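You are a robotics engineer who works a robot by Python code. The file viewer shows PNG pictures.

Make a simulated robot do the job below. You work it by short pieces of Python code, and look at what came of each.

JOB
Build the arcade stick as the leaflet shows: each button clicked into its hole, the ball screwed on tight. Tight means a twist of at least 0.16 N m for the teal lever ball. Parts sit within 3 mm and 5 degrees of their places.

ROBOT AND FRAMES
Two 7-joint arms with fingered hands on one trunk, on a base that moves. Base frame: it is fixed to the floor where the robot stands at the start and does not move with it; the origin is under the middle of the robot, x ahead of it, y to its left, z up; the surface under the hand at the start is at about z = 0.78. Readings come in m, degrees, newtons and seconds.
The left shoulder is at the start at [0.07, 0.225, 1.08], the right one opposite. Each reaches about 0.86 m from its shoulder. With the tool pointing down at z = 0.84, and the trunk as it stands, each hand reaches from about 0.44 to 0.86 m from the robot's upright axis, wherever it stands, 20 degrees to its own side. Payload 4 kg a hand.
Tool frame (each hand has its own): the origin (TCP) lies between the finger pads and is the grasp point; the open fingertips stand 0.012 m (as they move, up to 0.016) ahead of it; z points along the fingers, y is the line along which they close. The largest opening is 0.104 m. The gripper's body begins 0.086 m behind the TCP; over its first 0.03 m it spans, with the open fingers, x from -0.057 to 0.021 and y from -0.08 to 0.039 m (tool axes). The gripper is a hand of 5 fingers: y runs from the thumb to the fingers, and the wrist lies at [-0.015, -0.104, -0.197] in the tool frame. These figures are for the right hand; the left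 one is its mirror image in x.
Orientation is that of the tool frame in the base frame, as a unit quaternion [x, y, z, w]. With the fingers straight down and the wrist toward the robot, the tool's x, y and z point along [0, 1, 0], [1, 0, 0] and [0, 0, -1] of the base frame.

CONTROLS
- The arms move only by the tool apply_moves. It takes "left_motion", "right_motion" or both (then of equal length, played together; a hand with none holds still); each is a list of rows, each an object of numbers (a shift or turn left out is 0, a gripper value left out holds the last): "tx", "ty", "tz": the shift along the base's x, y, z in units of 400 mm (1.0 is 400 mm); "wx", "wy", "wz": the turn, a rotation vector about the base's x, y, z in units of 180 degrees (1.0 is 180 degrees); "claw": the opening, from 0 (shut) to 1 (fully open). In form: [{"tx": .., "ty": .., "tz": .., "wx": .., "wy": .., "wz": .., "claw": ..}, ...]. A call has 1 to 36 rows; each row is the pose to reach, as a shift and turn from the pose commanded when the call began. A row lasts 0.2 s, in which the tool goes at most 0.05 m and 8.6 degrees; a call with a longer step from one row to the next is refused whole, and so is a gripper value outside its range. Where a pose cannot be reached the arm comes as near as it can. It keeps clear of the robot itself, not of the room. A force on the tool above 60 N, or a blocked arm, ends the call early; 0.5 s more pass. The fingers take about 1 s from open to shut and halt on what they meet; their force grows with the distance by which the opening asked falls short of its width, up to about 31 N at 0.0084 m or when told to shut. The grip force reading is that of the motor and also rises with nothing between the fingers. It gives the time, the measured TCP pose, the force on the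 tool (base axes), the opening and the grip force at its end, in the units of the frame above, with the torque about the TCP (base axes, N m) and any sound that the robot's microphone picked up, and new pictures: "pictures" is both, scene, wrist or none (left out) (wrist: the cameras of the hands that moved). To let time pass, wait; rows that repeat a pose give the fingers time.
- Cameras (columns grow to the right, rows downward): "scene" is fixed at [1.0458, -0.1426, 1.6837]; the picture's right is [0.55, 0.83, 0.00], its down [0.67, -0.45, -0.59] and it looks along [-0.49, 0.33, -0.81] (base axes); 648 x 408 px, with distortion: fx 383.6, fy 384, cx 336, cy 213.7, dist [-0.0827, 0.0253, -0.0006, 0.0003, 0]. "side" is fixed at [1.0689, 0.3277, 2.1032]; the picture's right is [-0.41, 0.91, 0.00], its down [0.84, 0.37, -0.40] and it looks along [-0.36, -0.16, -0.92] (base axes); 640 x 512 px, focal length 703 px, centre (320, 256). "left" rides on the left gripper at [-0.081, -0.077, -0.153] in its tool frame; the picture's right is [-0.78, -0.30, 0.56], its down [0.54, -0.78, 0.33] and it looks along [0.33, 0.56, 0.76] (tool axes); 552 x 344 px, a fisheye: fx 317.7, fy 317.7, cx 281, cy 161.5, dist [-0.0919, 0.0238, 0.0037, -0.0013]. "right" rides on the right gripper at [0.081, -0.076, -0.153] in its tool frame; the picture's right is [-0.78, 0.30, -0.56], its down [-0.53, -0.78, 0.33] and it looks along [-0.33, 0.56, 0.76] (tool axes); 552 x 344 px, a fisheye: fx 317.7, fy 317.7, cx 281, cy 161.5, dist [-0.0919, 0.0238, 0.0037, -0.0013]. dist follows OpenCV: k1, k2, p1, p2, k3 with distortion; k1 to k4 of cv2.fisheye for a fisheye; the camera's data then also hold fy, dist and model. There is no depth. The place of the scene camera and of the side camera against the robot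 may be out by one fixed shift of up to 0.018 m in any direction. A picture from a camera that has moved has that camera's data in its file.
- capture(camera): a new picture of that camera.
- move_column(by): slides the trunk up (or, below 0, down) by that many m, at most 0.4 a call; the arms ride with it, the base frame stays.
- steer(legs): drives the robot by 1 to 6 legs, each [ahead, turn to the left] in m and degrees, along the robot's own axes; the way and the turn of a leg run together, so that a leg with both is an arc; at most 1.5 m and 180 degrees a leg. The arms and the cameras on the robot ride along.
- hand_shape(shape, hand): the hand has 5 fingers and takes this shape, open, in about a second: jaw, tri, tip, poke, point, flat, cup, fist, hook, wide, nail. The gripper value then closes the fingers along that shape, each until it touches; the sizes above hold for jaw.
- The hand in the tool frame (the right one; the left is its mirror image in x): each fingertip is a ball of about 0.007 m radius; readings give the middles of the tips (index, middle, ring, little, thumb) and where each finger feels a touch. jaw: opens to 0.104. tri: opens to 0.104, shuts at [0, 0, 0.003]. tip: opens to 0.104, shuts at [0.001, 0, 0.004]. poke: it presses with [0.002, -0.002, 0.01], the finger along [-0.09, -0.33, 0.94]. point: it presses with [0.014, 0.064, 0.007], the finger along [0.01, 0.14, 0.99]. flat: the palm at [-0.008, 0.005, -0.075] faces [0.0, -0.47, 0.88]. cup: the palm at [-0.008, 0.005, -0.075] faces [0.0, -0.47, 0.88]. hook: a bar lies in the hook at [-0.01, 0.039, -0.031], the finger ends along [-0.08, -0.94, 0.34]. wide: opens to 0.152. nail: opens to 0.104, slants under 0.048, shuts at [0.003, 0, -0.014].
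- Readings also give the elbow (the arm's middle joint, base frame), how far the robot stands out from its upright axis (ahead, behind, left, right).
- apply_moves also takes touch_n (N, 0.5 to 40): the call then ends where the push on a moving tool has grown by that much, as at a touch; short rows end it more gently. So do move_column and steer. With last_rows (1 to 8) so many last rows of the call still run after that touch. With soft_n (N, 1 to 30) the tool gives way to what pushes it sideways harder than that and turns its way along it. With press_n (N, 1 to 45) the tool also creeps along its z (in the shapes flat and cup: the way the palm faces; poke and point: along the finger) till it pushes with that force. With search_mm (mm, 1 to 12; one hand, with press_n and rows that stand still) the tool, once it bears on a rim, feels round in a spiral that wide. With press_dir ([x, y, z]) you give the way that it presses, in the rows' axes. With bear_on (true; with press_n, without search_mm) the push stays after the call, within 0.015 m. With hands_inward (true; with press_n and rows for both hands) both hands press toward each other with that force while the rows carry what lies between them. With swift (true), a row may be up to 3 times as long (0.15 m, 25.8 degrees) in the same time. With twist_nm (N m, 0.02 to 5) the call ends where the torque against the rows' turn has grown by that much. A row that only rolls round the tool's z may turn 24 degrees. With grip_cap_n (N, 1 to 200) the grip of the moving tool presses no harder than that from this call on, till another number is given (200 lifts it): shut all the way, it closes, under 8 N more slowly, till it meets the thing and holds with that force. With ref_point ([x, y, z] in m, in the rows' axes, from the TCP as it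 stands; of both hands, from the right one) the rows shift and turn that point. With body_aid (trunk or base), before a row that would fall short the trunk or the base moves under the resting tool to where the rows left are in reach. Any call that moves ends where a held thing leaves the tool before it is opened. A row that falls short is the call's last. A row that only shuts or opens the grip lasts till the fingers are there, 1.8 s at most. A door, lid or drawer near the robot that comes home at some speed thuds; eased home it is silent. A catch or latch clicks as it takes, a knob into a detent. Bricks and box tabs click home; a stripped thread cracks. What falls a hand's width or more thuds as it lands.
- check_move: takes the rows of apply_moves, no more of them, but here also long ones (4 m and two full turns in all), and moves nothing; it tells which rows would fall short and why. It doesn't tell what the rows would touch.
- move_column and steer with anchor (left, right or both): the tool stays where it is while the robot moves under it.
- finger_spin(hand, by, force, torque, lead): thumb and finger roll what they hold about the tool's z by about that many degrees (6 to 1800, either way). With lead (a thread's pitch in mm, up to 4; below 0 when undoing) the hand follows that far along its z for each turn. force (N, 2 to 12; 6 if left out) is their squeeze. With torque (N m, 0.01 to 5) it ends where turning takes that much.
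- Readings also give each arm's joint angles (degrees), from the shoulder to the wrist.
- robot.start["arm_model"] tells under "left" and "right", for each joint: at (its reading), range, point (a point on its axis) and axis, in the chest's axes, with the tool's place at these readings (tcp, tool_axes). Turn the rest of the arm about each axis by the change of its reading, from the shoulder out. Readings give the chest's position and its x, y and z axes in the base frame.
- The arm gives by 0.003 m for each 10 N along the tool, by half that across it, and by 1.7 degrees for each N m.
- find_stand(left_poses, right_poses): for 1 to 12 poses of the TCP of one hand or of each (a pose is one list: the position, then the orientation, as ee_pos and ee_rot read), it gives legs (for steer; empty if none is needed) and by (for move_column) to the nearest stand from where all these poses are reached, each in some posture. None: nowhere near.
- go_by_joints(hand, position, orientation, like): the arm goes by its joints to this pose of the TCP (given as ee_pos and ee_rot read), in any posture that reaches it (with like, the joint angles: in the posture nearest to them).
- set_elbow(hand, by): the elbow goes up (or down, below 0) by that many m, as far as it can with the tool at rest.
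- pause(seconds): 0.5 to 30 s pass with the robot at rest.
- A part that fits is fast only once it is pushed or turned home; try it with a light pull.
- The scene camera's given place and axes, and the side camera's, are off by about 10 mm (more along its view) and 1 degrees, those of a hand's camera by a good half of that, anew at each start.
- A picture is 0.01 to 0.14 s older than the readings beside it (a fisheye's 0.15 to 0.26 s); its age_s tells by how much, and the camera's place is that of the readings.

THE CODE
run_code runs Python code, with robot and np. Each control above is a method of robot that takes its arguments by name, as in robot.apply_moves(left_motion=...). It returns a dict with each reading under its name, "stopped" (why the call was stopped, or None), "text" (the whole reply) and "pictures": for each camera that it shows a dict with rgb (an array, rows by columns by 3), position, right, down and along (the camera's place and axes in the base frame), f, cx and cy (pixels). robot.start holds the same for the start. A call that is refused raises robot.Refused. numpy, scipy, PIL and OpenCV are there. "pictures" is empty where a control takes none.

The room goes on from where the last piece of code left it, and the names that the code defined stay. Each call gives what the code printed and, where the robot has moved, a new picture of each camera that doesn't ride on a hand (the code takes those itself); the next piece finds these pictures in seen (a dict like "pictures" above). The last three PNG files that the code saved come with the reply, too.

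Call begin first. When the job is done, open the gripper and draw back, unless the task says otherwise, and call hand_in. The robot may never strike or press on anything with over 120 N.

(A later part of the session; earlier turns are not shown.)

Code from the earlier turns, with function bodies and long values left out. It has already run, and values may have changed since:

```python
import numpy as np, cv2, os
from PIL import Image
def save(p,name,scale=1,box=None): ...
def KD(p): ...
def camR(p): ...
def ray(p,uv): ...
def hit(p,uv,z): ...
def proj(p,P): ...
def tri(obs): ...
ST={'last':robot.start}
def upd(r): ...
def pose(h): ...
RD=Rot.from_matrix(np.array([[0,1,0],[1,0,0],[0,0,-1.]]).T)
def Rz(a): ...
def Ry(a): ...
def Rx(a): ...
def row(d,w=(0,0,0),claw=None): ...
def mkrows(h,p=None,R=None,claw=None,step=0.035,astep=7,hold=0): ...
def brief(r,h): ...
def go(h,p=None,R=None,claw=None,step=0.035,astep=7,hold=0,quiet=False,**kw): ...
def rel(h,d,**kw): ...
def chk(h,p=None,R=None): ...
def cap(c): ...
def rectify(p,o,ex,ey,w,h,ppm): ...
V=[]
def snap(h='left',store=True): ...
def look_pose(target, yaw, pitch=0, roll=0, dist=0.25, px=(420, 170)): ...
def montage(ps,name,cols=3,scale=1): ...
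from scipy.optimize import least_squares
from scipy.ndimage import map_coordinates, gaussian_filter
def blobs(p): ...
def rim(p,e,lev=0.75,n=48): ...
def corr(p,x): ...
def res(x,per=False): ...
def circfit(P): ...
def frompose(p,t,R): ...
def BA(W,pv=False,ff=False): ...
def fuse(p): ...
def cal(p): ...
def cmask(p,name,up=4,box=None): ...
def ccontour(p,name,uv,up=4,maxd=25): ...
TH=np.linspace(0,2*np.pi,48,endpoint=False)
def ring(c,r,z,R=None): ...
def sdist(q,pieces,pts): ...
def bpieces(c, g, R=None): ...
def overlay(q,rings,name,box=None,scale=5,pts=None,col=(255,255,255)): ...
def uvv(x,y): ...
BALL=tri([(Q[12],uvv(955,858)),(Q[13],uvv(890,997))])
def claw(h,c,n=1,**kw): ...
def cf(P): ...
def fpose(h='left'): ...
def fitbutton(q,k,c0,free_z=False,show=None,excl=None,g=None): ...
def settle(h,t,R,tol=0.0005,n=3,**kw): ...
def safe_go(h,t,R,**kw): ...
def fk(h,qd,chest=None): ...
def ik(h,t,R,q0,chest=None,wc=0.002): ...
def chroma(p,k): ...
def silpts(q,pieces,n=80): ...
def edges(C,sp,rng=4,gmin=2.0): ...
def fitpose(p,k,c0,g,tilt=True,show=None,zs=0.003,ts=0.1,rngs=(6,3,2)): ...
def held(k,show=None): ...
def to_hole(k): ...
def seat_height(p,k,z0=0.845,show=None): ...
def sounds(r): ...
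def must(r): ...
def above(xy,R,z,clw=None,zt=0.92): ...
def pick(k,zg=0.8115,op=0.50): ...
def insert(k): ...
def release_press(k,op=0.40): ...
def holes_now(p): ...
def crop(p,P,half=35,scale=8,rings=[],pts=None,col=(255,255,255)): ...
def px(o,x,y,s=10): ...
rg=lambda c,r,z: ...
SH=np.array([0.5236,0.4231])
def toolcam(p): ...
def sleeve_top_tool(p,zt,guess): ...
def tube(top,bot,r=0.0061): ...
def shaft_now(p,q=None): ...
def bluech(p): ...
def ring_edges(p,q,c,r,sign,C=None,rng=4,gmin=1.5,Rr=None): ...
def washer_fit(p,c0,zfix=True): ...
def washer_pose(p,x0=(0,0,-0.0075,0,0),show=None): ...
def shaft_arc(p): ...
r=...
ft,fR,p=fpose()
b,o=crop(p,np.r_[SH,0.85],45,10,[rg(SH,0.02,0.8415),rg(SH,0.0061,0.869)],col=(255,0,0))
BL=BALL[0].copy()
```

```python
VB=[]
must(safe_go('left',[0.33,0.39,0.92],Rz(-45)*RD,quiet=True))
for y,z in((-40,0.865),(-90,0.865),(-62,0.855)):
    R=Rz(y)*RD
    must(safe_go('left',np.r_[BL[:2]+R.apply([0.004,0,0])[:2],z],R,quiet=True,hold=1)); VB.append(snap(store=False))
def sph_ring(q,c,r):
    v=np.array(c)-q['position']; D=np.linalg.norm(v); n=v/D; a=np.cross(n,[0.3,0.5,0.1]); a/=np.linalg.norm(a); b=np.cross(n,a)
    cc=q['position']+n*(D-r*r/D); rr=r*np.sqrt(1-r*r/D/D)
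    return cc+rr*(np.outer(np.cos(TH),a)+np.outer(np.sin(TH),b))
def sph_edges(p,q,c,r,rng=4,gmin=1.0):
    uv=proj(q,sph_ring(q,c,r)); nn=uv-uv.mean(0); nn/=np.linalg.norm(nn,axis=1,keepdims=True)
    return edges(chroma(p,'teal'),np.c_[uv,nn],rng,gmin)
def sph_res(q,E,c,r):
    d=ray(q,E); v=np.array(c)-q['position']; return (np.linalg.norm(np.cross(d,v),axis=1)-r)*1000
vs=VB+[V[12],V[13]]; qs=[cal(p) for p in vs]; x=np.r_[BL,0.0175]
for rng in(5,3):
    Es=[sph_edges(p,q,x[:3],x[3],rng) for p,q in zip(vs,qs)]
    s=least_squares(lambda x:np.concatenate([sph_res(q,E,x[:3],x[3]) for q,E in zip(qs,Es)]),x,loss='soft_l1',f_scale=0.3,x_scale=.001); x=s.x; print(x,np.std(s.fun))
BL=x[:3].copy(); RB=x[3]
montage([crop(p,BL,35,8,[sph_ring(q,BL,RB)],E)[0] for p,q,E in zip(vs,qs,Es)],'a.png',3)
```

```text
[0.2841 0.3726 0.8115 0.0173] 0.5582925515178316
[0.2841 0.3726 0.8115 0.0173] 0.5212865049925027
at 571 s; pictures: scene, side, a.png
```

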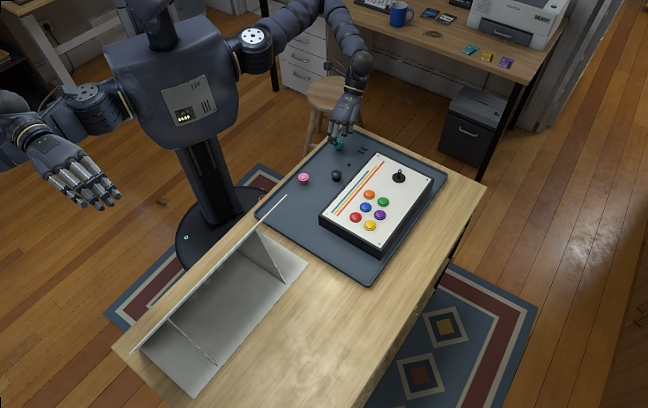

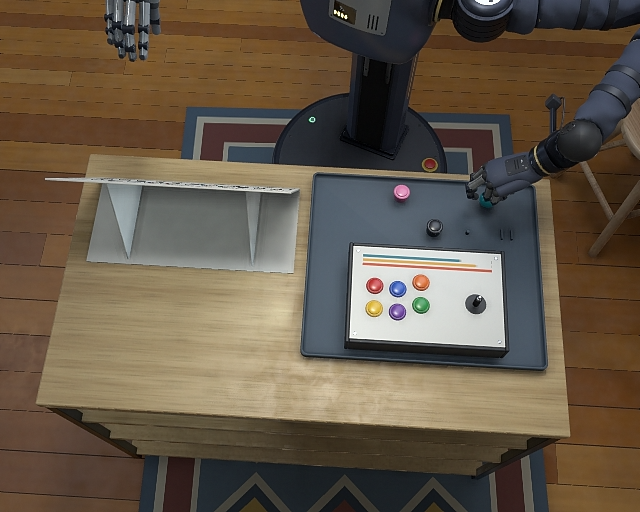

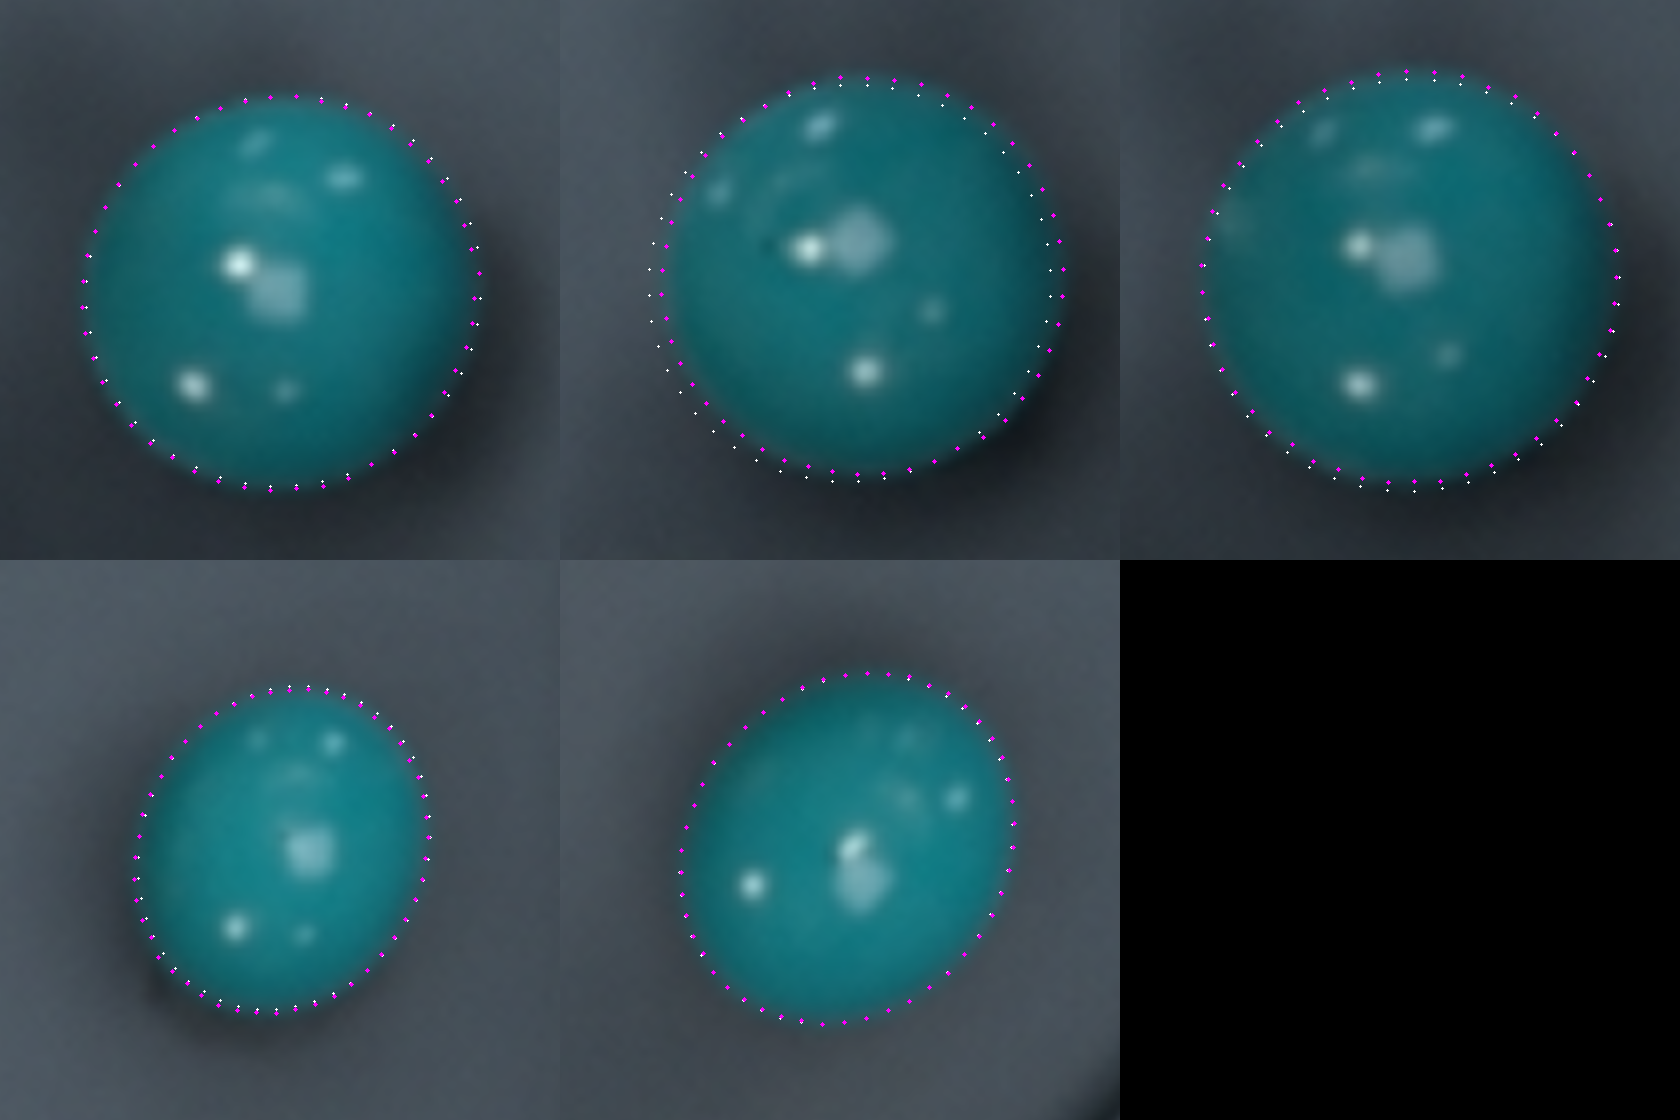

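```python
def ball_tool(p,c0,show=None,zs=0.001):
    q=toolcam(p); c=np.array(c0,float)
    for rng in(6,3):
        E=sph_edges(p,q,c,RB,rng,1.5)
        s=least_squares(lambda x:np.r_[sph_res(q,E,x,RB),(x[2]-c0[2])/zs],c,loss='cauchy',f_scale=0.25,x_scale=.001); c=s.x
    if show:
        uv=proj(q,c); overlay(q,[sph_ring(q,c,RB)],show,(uv[0]-55,uv[1]-55,uv[0]+65,uv[1]+55),8,E,(255,0,0))
    return c
R=Rz(-62)*RD
claw('left',0.48)
ft,fR,p=settle('left',np.r_[BL[:2],0.85],R)
r=must(rel('left',np.r_[BL[:2],0.814]-ft,step=0.005,touch_n=4,hold=2)); print(r.get('left_touch'))
for i in range(3):
    ft,fR,p=fpose(); c=ball_tool(p,fR.inv().apply(BL-ft),'a.png'); print(ft,c*1000,fR.inv().apply(BL-ft)*1000)
    d=fR.apply(np.r_[c[:2]-[0,0.0005],0])
    if np.linalg.norm(d)<0.0007 or i==2: break
    upd(robot.apply_moves(left_motion=[row(d*0.8)]*3))
print(p['tips'])
```

```text
left t 577.0 pos [0.2848 0.3727 0.813 ] rot [ 0.97   0.243  0.002 -0.001] F [-0.7, -0.2, 0.1] M [-0.02, -0.01, -0.03] w 0.0496 gf 0.0 stopped None
   > left_mean force: [0.08, 0.49, 0.05]
   > right_mean force: [0.03, 0.07, -0.07]
   > left joints allow a turn about the tool's z of: [170.0, -30.0]
None
[0.2846 0.3722 0.8136] [-0.7034 -1.1221  2.802 ] [-0.3207 -0.5687  2.1017]
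[0.2847 0.3727 0.8139] [-0.1581 -0.0541  2.852 ] [-0.6804 -0.2081  2.4167]
[[-0.0087  0.0322  0.0044]
 [ 0.0089  0.0322  0.0034]
 [ 0.0243 -0.0071 -0.0557]
 [ 0.0356 -0.0084 -0.0622]
 [ 0.0004 -0.0323  0.0031]]
at 579 s; pictures: scene, side, a.png
```

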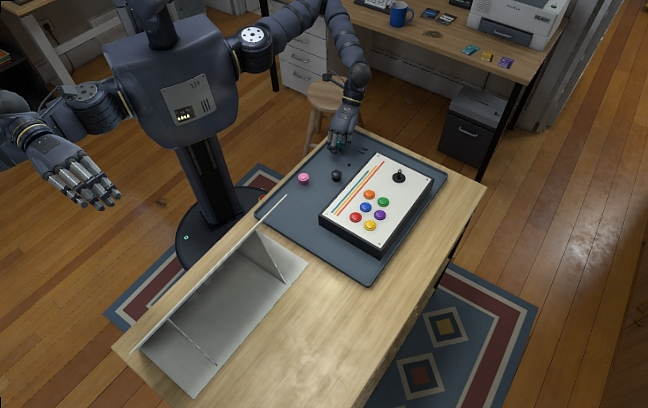

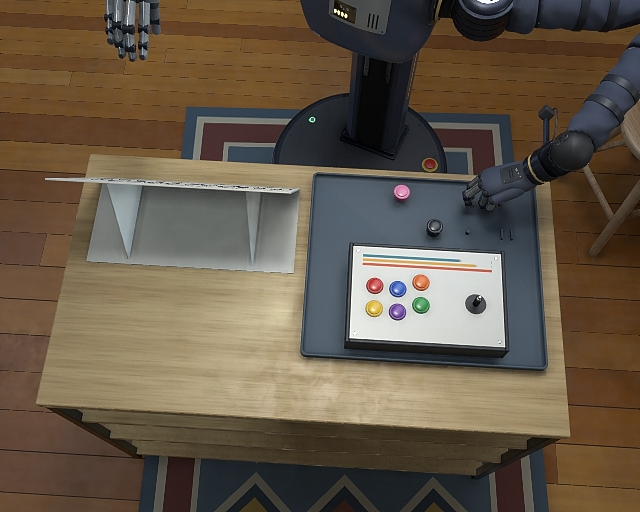

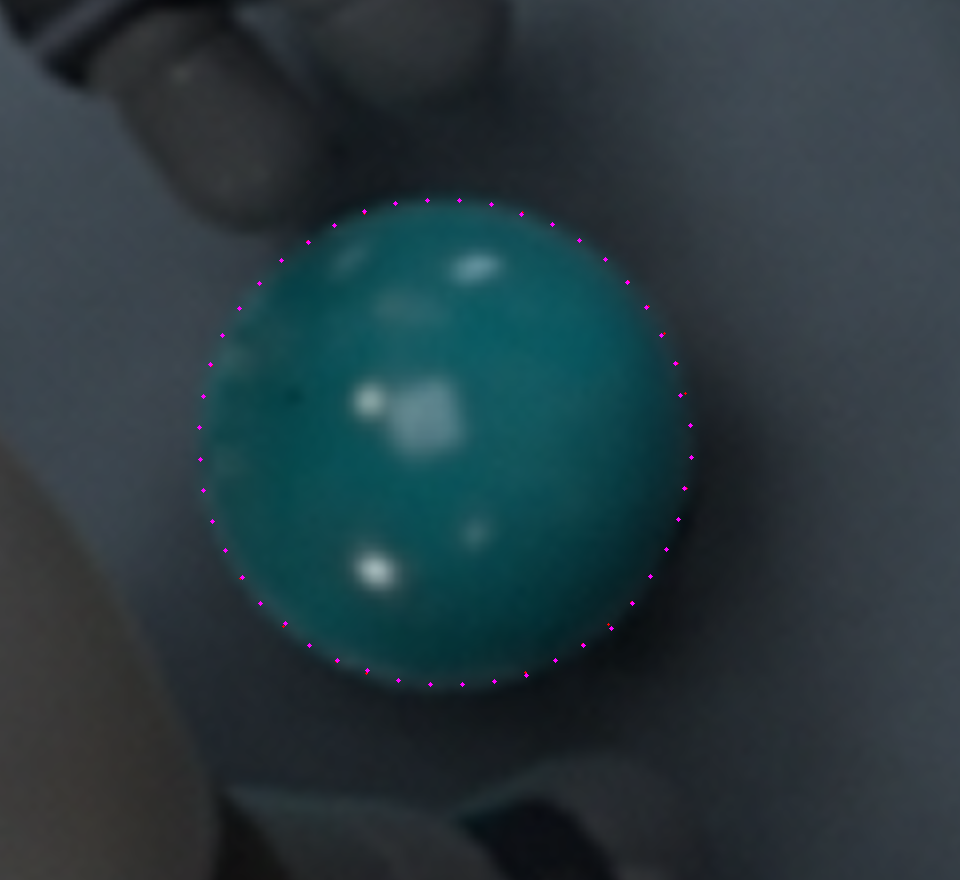

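```python
def pole(p,c,show=None):
    q=toolcam(p); uv=proj(q,c+[0,0,-RB]); g=p['rgb'].astype(float)[...,1:].mean(2)
    dg=gaussian_filter(g,0.8)-gaussian_filter(g,2.0); x0,y0=int(uv[0])-7,int(uv[1])-7; w=dg[y0:y0+15,x0:x0+15]
    j,i=np.unravel_index(np.argmin(w),w.shape); ww=np.clip(-dg[y0+j-1:y0+j+2,x0+i-1:x0+i+2],0,None)
    u=np.array([x0+i+(ww.sum(0)@[-1,0,1])/ww.sum(),y0+j+(ww.sum(1)@[-1,0,1])/ww.sum()])
    d=ray(q,u)[0]; v=c-q['position']; b=d@v; t=b-np.sqrt(b*b-(v@v-RB*RB)); n=(q['position']+d*t-c)/RB
    if show:
        u0=proj(q,c); im=overlay(q,[],None,(u0[0]-45,u0[1]-45,u0[0]+45,u0[1]+45),10); im=np.clip(im.astype(float)*1.8,0,255).astype(np.uint8)
        o=np.array([int((u0[0]-45)*10),int((u0[1]-45)*10)])
        for a,col in((uv,(255,0,0)),(u,(255,255,0))):
            cc=((a+.5)*10-o).astype(int); cv2.circle(im,(int(cc[0]),int(cc[1])),25,col,1)
        Image.fromarray(im).save(show)
    return np.degrees(np.arcsin(n[:2])),w.min()
print('before',pole(p,c,'a.png'))
r=claw('left',0.0,1,grip_cap_n=7.5); brief(r,'left')
ft,fR,p=fpose(); c=ball_tool(p,c); print(c*1000,pole(p,c),p['tips'][[0,1,4]])
assert r['left_width']>0.022
r=upd(robot.apply_moves(left_motion=[row((0,0,0.002*(i+1))) for i in range(10)]+[row((0,0,0.02))]*2,touch_n=6)); brief(r,'left')
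ft,fR,p=fpose(); c=ball_tool(p,c); print(c*1000,pole(p,c,'b.png'),p['tips'][[0,1,4]])
```

```text
before (array([-12.4659,  -3.2983]), np.float64(-5.607039920520435))
left t 580.3 pos [0.2846 0.3732 0.8136] rot [0.97  0.243 0.002 0.   ] F [1.6, -1.7, 0.6] M [-0.01, -0.04, -0.02] w 0.0276 gf 6.5 stopped None
   > left_mean force: [0.45, -0.6, 0.15]
   > left_touch: [[-0.0074, 0.014, 0.0036], [0.0069, 0.0154, 0.0037], -, -, [0.0013, -0.0171, 0.0021]]
   > right_mean force: [-0.5, 0.1, 0.0]
   > left joints allow a turn about the tool's z of: [170.0, -30.0]
[0.5198 0.1607 3.5136] (array([-13.3756,  -2.7865]), np.float64(-5.704916873897105)) [[-0.0086  0.0196  0.0045]
 [ 0.009   0.0208  0.004 ]
 [-0.0003 -0.0232  0.0029]]
left t 583.7 pos [0.2828 0.3724 0.835 ] rot [0.97  0.243 0.002 0.   ] F [0.3, -0.8, -0.6] M [0.01, -0.02, -0.03] w 0.0284 gf 8.0 stopped None
   > left_mean force: [-0.19, -0.3, -0.34]
   > left_touch: [[-0.0074, 0.0149, 0.0034], [0.0066, 0.0172, 0.0041], -, -, [0.0013, -0.0171, 0.0027]]
   > right_mean force: [-0.1, 0.02, -0.5]
   > left joints allow a turn about the tool's z of: [170.0, -40.0]
[ 0.5294 -0.0044  3.5267] (array([-9.5284, -6.3542]), np.float64(-4.870022707230092)) [[-0.0086  0.0197  0.0043]
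 [ 0.0092  0.0199  0.0051]
 [ 0.     -0.0234  0.003 ]]
at 584 s; pictures: scene, side, a.png, b.png
```

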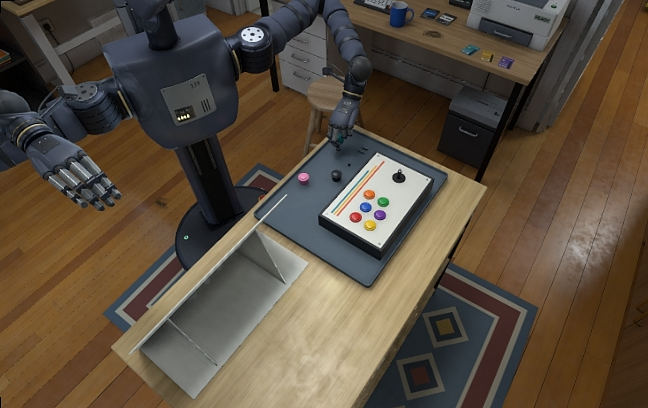

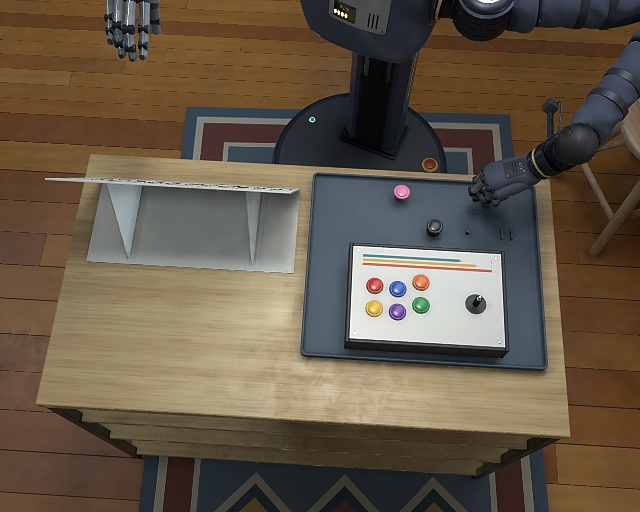

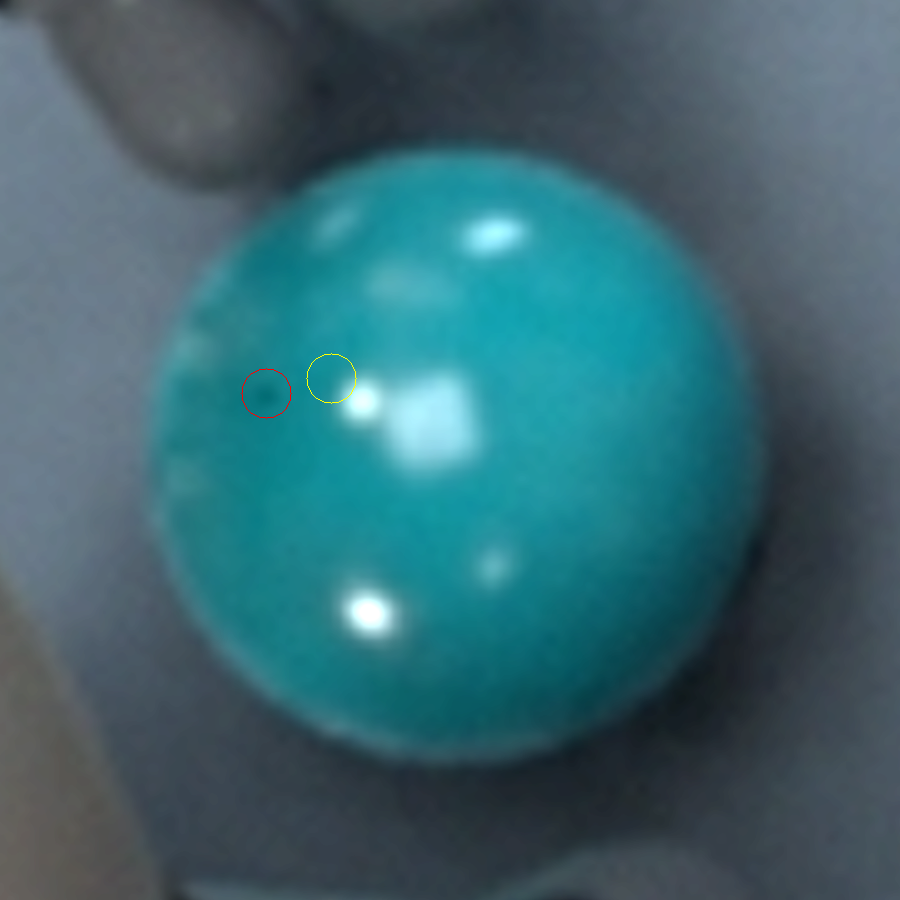

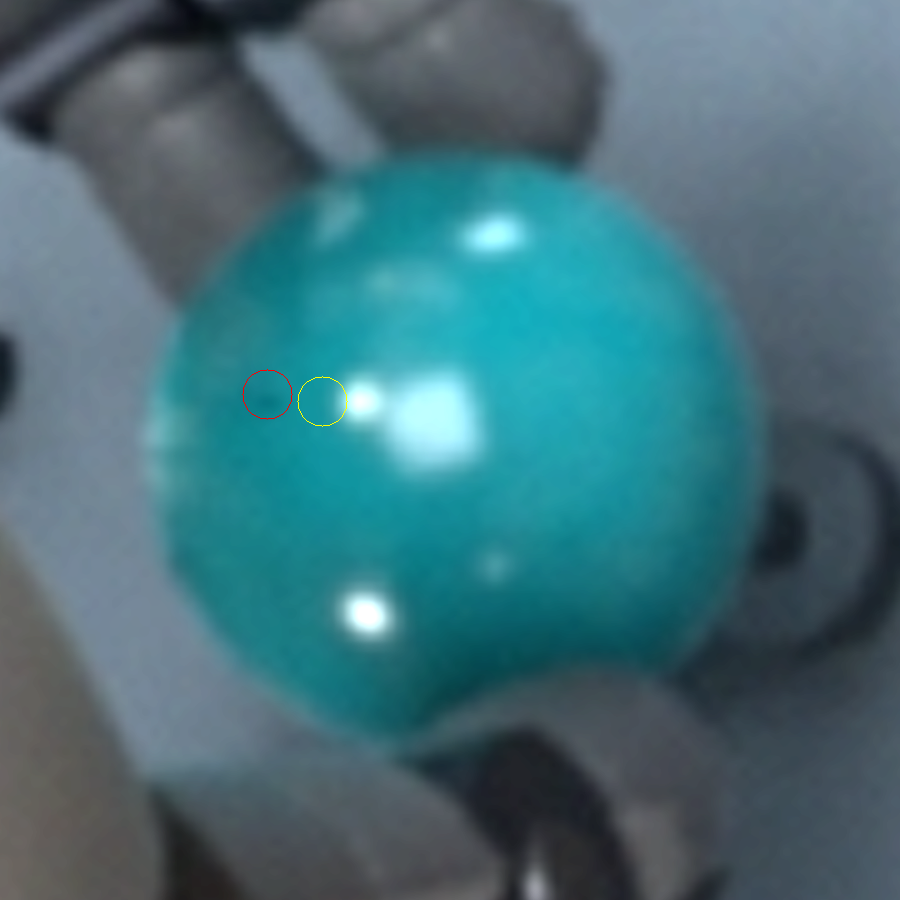

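```python
must(rel('left',[0,0,0.09],step=0.015,quiet=True))
must(safe_go('left',[0.44,0.41,0.925],Rz(-20)*RD,step=0.025,quiet=True))
R=Rz(25)*RD
must(safe_go('left',np.r_[SH,0.92],R,step=0.025,hold=1))
ft,fR,p=fpose(); cb=ball_tool(p,c); print(cb*1000,ST['last']['left_joint angles']); pole(p,cb,'b.png')
tgt=np.r_[SH,0.899]-R.apply(cb)
must(go('left',tgt,R,step=0.005,hold=2,quiet=True))
ft,fR,p=settle('left',tgt,R,tol=0.0004,n=4); print(ft+fR.apply(cb))
b,o=crop(p,ft+[0,0,-0.025],60,8,[rg(SH,0.02,0.841),rg(SH,0.0061,0.841),rg(SH,0.0061,0.869)],col=(255,0,0)); Image.fromarray(b).save('a.png')
```

```text
left t 589.9 pos [0.5235 0.4237 0.922 ] rot [0.536 0.844 0.004 0.002] F [0.0, 0.7, 0.0] M [0.02, -0.02, -0.02] w 0.0282 gf 7.5 stopped None
   > left_touch: [[-0.0075, 0.015, 0.004], [0.0071, 0.0153, 0.0046], -, -, [0.0001, -0.0173, 0.0031]]
   > left joints allow a turn about the tool's z of: [200.0, -140.0]
[1.4362 0.9582 6.096 ] [75.0, 78.4, -68.5, 112.3, 58.0, -77.7, 59.7]
[0.5238 0.4238 0.8986]
at 595 s; pictures: scene, side, b.png, a.png
```

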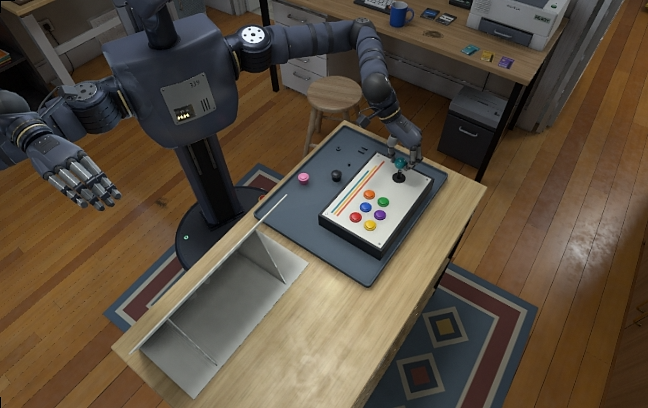

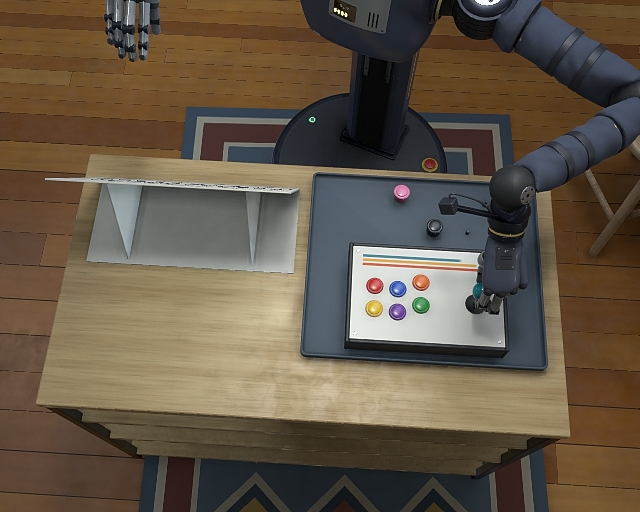

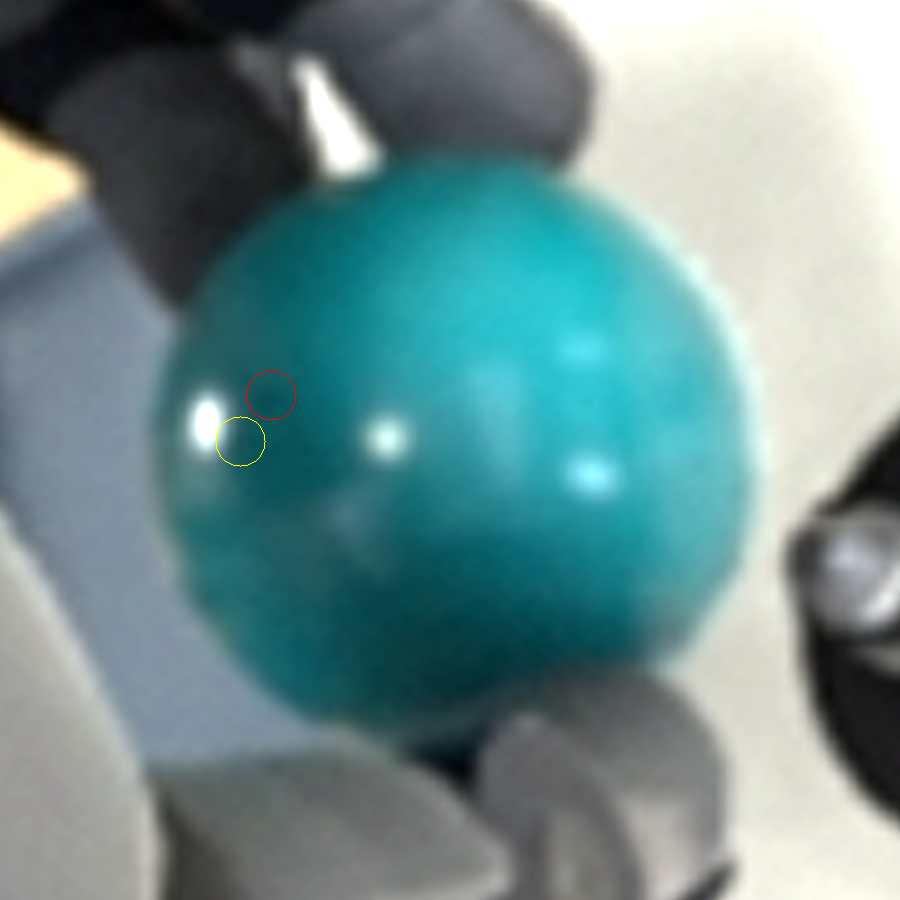

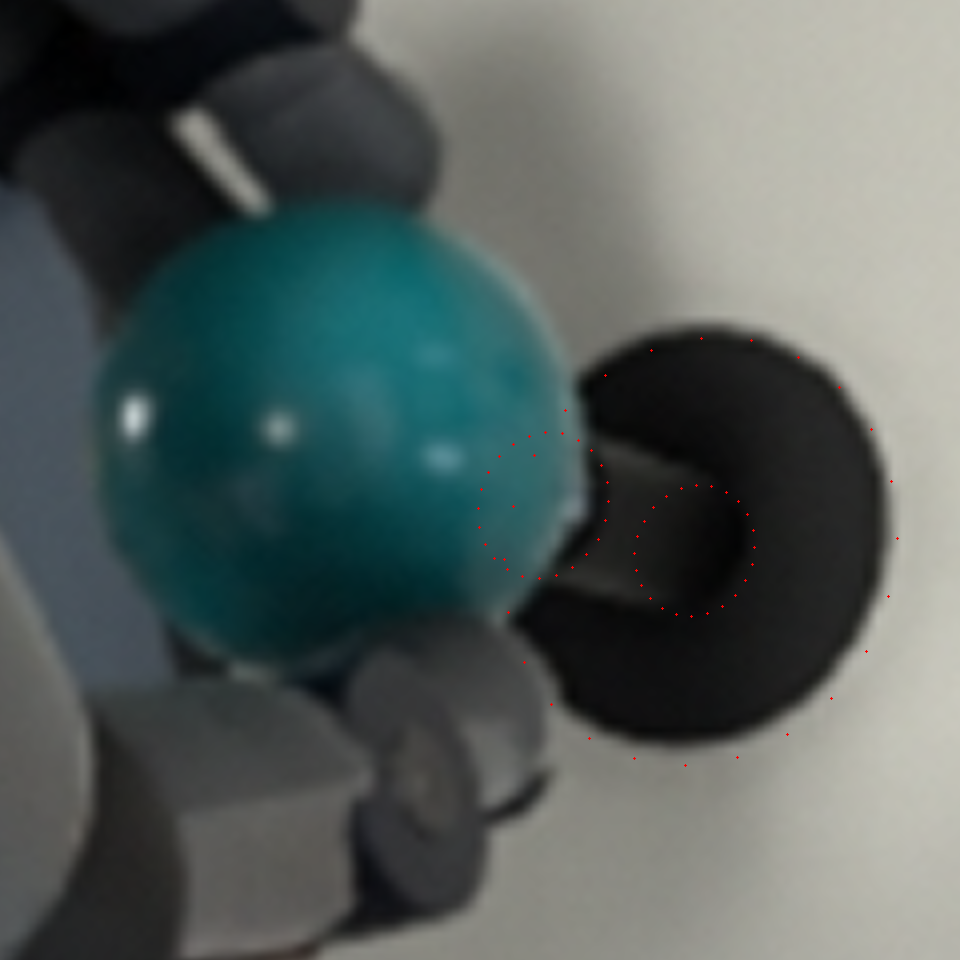

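```python
def washer_c(p,c0=None):
    q=cal(p); C=gaussian_filter(p['rgb'].astype(float).mean(2),0.4); c=np.r_[SH,0.8407]
    for rng in(5,2):
        E=ring_edges(p,q,c,0.0199,-1,C,rng,15); P=hit(q,E,c[2])
        s=least_squares(lambda x:(np.linalg.norm(P[:,:2]-x[:2],axis=1)-0.0199)*1000,c[:2],loss='cauchy',f_scale=0.2,x_scale=0.001); c[:2]=s.x
    return c[:2]
print(washer_c(p), ball_tool(p,np.array([0.0003,0,0.0034]),zs=0.00002)*1000)
ims=[]; PS=[]
must(rel('left',[0,0,0.02],step=0.008,quiet=True))
for y in(25,-30):
    R=Rz(y)*RD
    must(safe_go('left',np.r_[SH+R.apply([0.015,0,0])[:2],0.925],R,hold=2,quiet=True)); ft,fR,p=fpose(); w=washer_c(p); PS.append((p,w)); print(w)
    b,o=crop(p,np.r_[SH,0.855],35,12,[rg(w,0.0199,0.8407),rg(w,0.0061,0.841),rg(w,0.0061,0.869),rg(w,0.0028,0.8755)],col=(255,0,0)); ims.append(b); print(o)
montage(ims,'a.png',2)
```

```text
[0.5251 0.424 ] [ 0.0354 -0.7138  3.4001]
[0.5248 0.424 ]
(312, 192)
[0.5248 0.4229]
(308, 191)
at 600 s; pictures: scene, side, a.png
```

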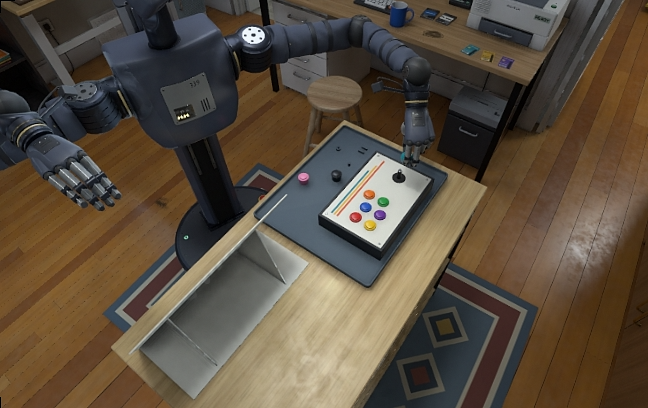

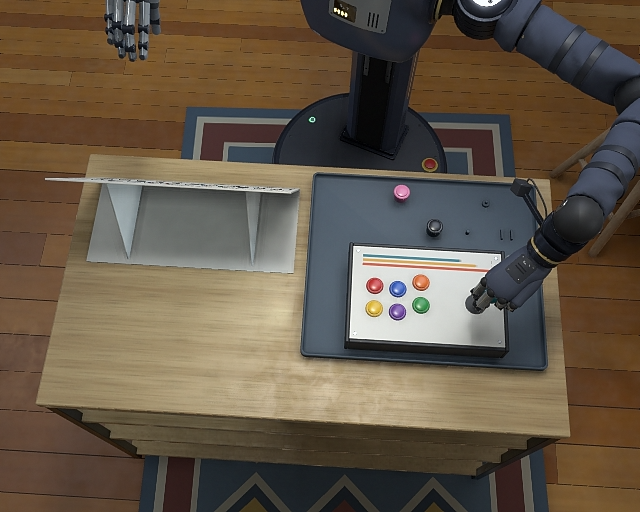

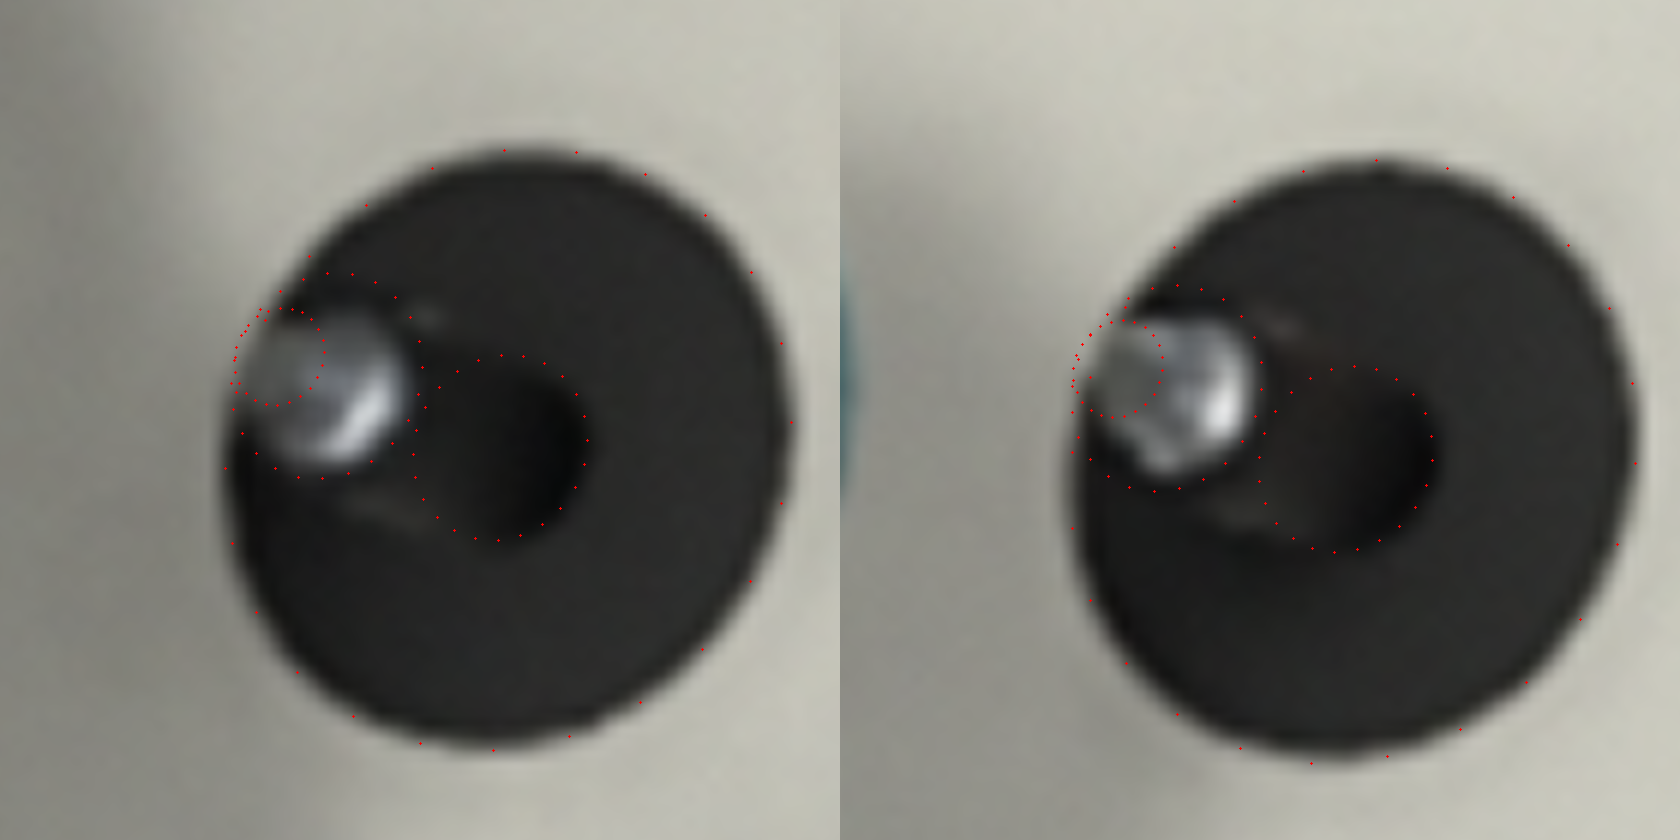

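```python
offs=[hit(cal(pp),px(o,*u,12),0.869)[:2]-w for (pp,w),o,u in zip(PS,[(312,192),(308,191)],[(331,388),(333,394)])]; print(np.array(offs)*1000)
OFF=np.mean(offs,0); cb=np.array([0.0003,-0.0002,0.0034])
R=Rz(25)*RD
tgt=np.r_[SH,0.899]-R.apply(cb)
must(safe_go('left',np.r_[tgt[:2],0.915],R,hold=1,quiet=True))
must(go('left',tgt,R,step=0.005,hold=2,quiet=True))
d=np.zeros(2)
for i in range(14):
    ft,fR,p=fpose(); w=ft+fR.apply(cb); d=(washer_c(p)+OFF-w[:2]); F=ST['last']['left_mean force']
    print(i,w,d*1000,F,ST['last']['left_touch'])
    if F[2]>1.8: break
    d=d.clip(-0.001,0.001)*(0.6 if w[2]>0.893 else 0.0)
    r=upd(robot.apply_moves(left_motion=[row((d[0],d[1],-0.001))]*3)); 
    if sounds(r) or r['stopped']: print(sounds(r),r['stopped'])
b,o=crop(p,ft+[0,0,-0.02],60,8); Image.fromarray(b).save('a.png')
```

```text
[[-0.7774 -0.3914]
 [-0.6456  0.0429]]
0 [0.5231 0.4228 0.8992] [1.5933 0.6895] [-0.05, -0.25, -0.45] [[-0.0073, 0.0142, 0.0047], [0.0072, 0.0153, 0.0044], None, None, [0.0002, -0.017, 0.0029]]
1 [0.5236 0.4245 0.8984] [ 1.2719 -0.1192] [-0.03, -0.02, -0.07] [[-0.0065, 0.013, 0.0035], [0.0068, 0.0149, 0.0041], None, None, [-0.0001, -0.0163, 0.0027]]
2 [0.5235 0.4231 0.8957] [ 0.7371 -0.639 ] [-0.28, -0.04, -0.4] [[-0.0069, 0.0136, 0.0037], [0.0071, 0.015, 0.004], None, None, [0.0, -0.0174, 0.0027]]
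3 [0.5232 0.4233 0.8954] [ 0.7951 -0.2785] [-0.12, -0.27, -0.01] [[-0.0069, 0.0139, 0.0043], [0.0063, 0.0153, 0.0042], None, None, [0.0002, -0.0176, 0.0033]]
4 [0.5244 0.4229 0.8939] [-0.6251 -0.3113] [-0.03, 0.07, 0.04] [[-0.0063, 0.0143, 0.0043], [0.0075, 0.0163, 0.0047], None, None, [0.0011, -0.0175, 0.0034]]
5 [0.525  0.4226 0.894 ] [-0.247   0.5679] [-0.32, -0.32, -0.33] [[-0.0055, 0.0151, 0.0045], [0.0069, 0.0164, 0.0041], None, None, [0.0006, -0.0172, 0.0033]]
6 [0.5236 0.423  0.8926] [ 0.3911 -0.1256] [-0.28, 0.13, -0.11] [[-0.0056, 0.0153, 0.0038], [0.0074, 0.016, 0.0043], None, None, [0.0001, -0.0171, 0.0032]]
7 [0.5238 0.4229 0.8913] [-0.2826 -0.1398] [-0.66, -0.02, -2.49] [[-0.0067, 0.0149, 0.0041], [0.0071, 0.0148, 0.0038], None, None, [0.0008, -0.0173, 0.0029]]
8 [0.5238 0.423  0.8909] [-0.3278 -0.2518] [-0.76, 0.0, -1.27] [[-0.0072, 0.0134, 0.0041], [0.0071, 0.0143, 0.0044], None, None, [0.0002, -0.0174, 0.0026]]
9 [0.5244 0.4227 0.8915] [-0.1399  0.0836] [-0.2, -0.13, -0.33] [[-0.0067, 0.0142, 0.0033], [0.0071, 0.0144, 0.0048], None, None, [-0.0006, -0.0166, 0.0031]]
10 [0.5241 0.4227 0.8921] [0.1175 0.4508] [0.01, 0.24, 1.45] [[-0.0066, 0.0131, 0.0046], [0.008, 0.0145, 0.0036], None, None, [0.0002, -0.0175, 0.0028]]
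11 [0.524  0.4228 0.8921] [0.2962 0.3497] [-0.66, 0.55, 3.91] [[-0.0063, 0.0148, 0.0042], [0.0066, 0.0151, 0.0048], None, None, [0.0001, -0.0175, 0.0022]]
at 618 s; pictures: scene, side, a.png
```

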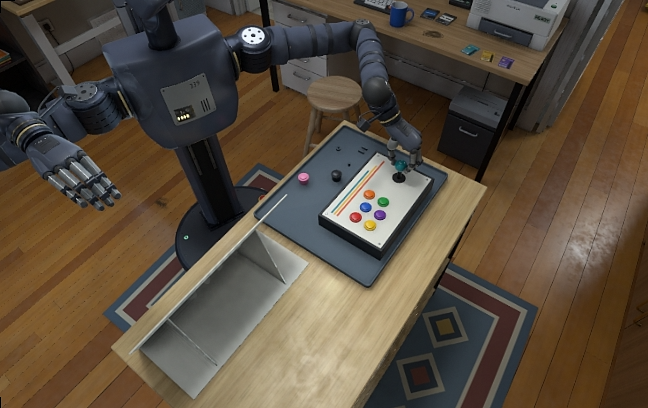

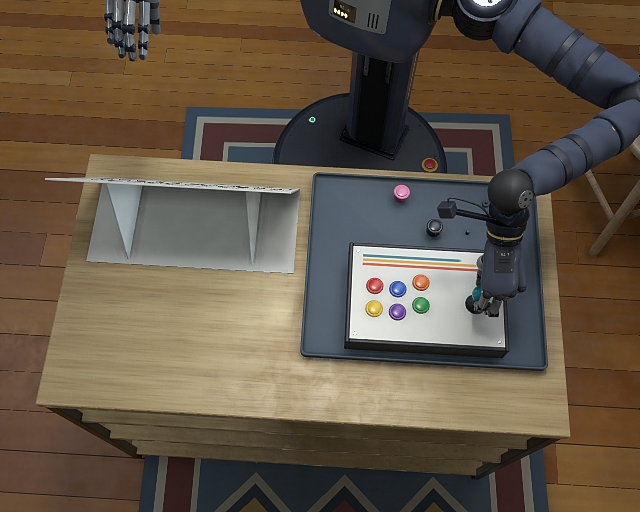

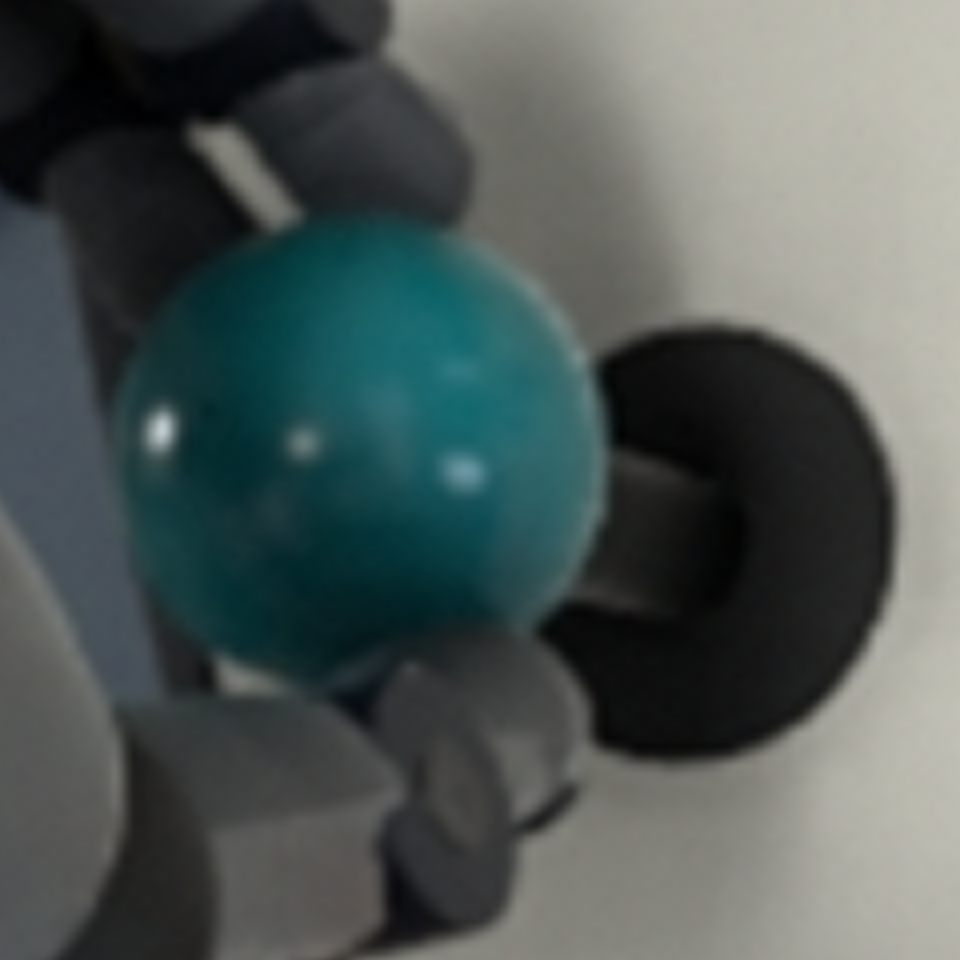

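```python
def meanM(n=6):
    Ms=[];Fs=[]
    for i in range(n):
        r=upd(robot.pause(seconds=0.5)); Ms.append(r['left_moment']); Fs.append(r['left_mean force'])
    return np.mean(Ms,0),np.mean(Fs,0)
def turn(deg,step=5,dz=0,hold=1,**kw):
    n=int(np.ceil(abs(deg)/step)); ref=pose('left')[1].apply(cb)
    rows=[row((0,0,dz*(i+1)/n),(0,0,np.radians(deg)*(i+1)/n)) for i in range(n)]
    return upd(robot.apply_moves(left_motion=rows+[rows[-1]]*hold,ref_point=ref.tolist(),**kw))
def yaw():
    y=pose('left')[1].apply([0,1,0]); return np.degrees(np.arctan2(y[1],y[0]))
upd(robot.apply_moves(left_motion=[row((0,0,0.0008))]*2))
print(meanM(3))
for i in range(4):
    r=turn(-30,twist_nm=0.15); M,F=meanM(3); print(round(yaw(),1),r['left_ee_pos'],M,F,sounds(r),r['stopped'],r['left_joint angles'])
    if r['stopped'] or np.linalg.norm(F)>7: break
ft,fR,p=fpose(); b,o=crop(p,ft+[0,0,-0.02],60,8); Image.fromarray(b).save('a.png'); print(ST['last']['left_touch'])
```

```text
(array([ 0.0233, -0.0067, -0.0133]), array([-0.0567,  0.4033,  2.5233]))
-4.9 [0.5248, 0.4219, 0.8939] [-0.01  0.01  0.04] [0.11   0.3033 2.92  ] [] None [70.4, 82.7, -68.6, 106.6, 74.9, -57.8, 21.8]
-35.0 [0.5245, 0.4214, 0.8937] [0.0067 0.0367 0.0333] [-0.31    0.2933  2.7433] [] None [71.0, 80.5, -68.6, 95.0, 101.5, -58.6, -25.1]
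-65.0 [0.5244, 0.422, 0.8936] [0.02   0.0233 0.0433] [-2.09    0.73    2.4667] [] None [70.9, 72.3, -64.9, 79.6, 115.1, -76.7, -61.7]
-95.0 [0.523, 0.4222, 0.8935] [0.01   0.01   0.0467] [-0.52  1.31  2.85] [] None [76.1, 62.0, -67.4, 64.4, 116.8, -97.6, -89.9]
[[-0.0067, 0.014, 0.0045], [0.0081, 0.0153, 0.0041], None, None, [0.0008, -0.0186, 0.0028]]
at 633 s; pictures: scene, side, a.png
```

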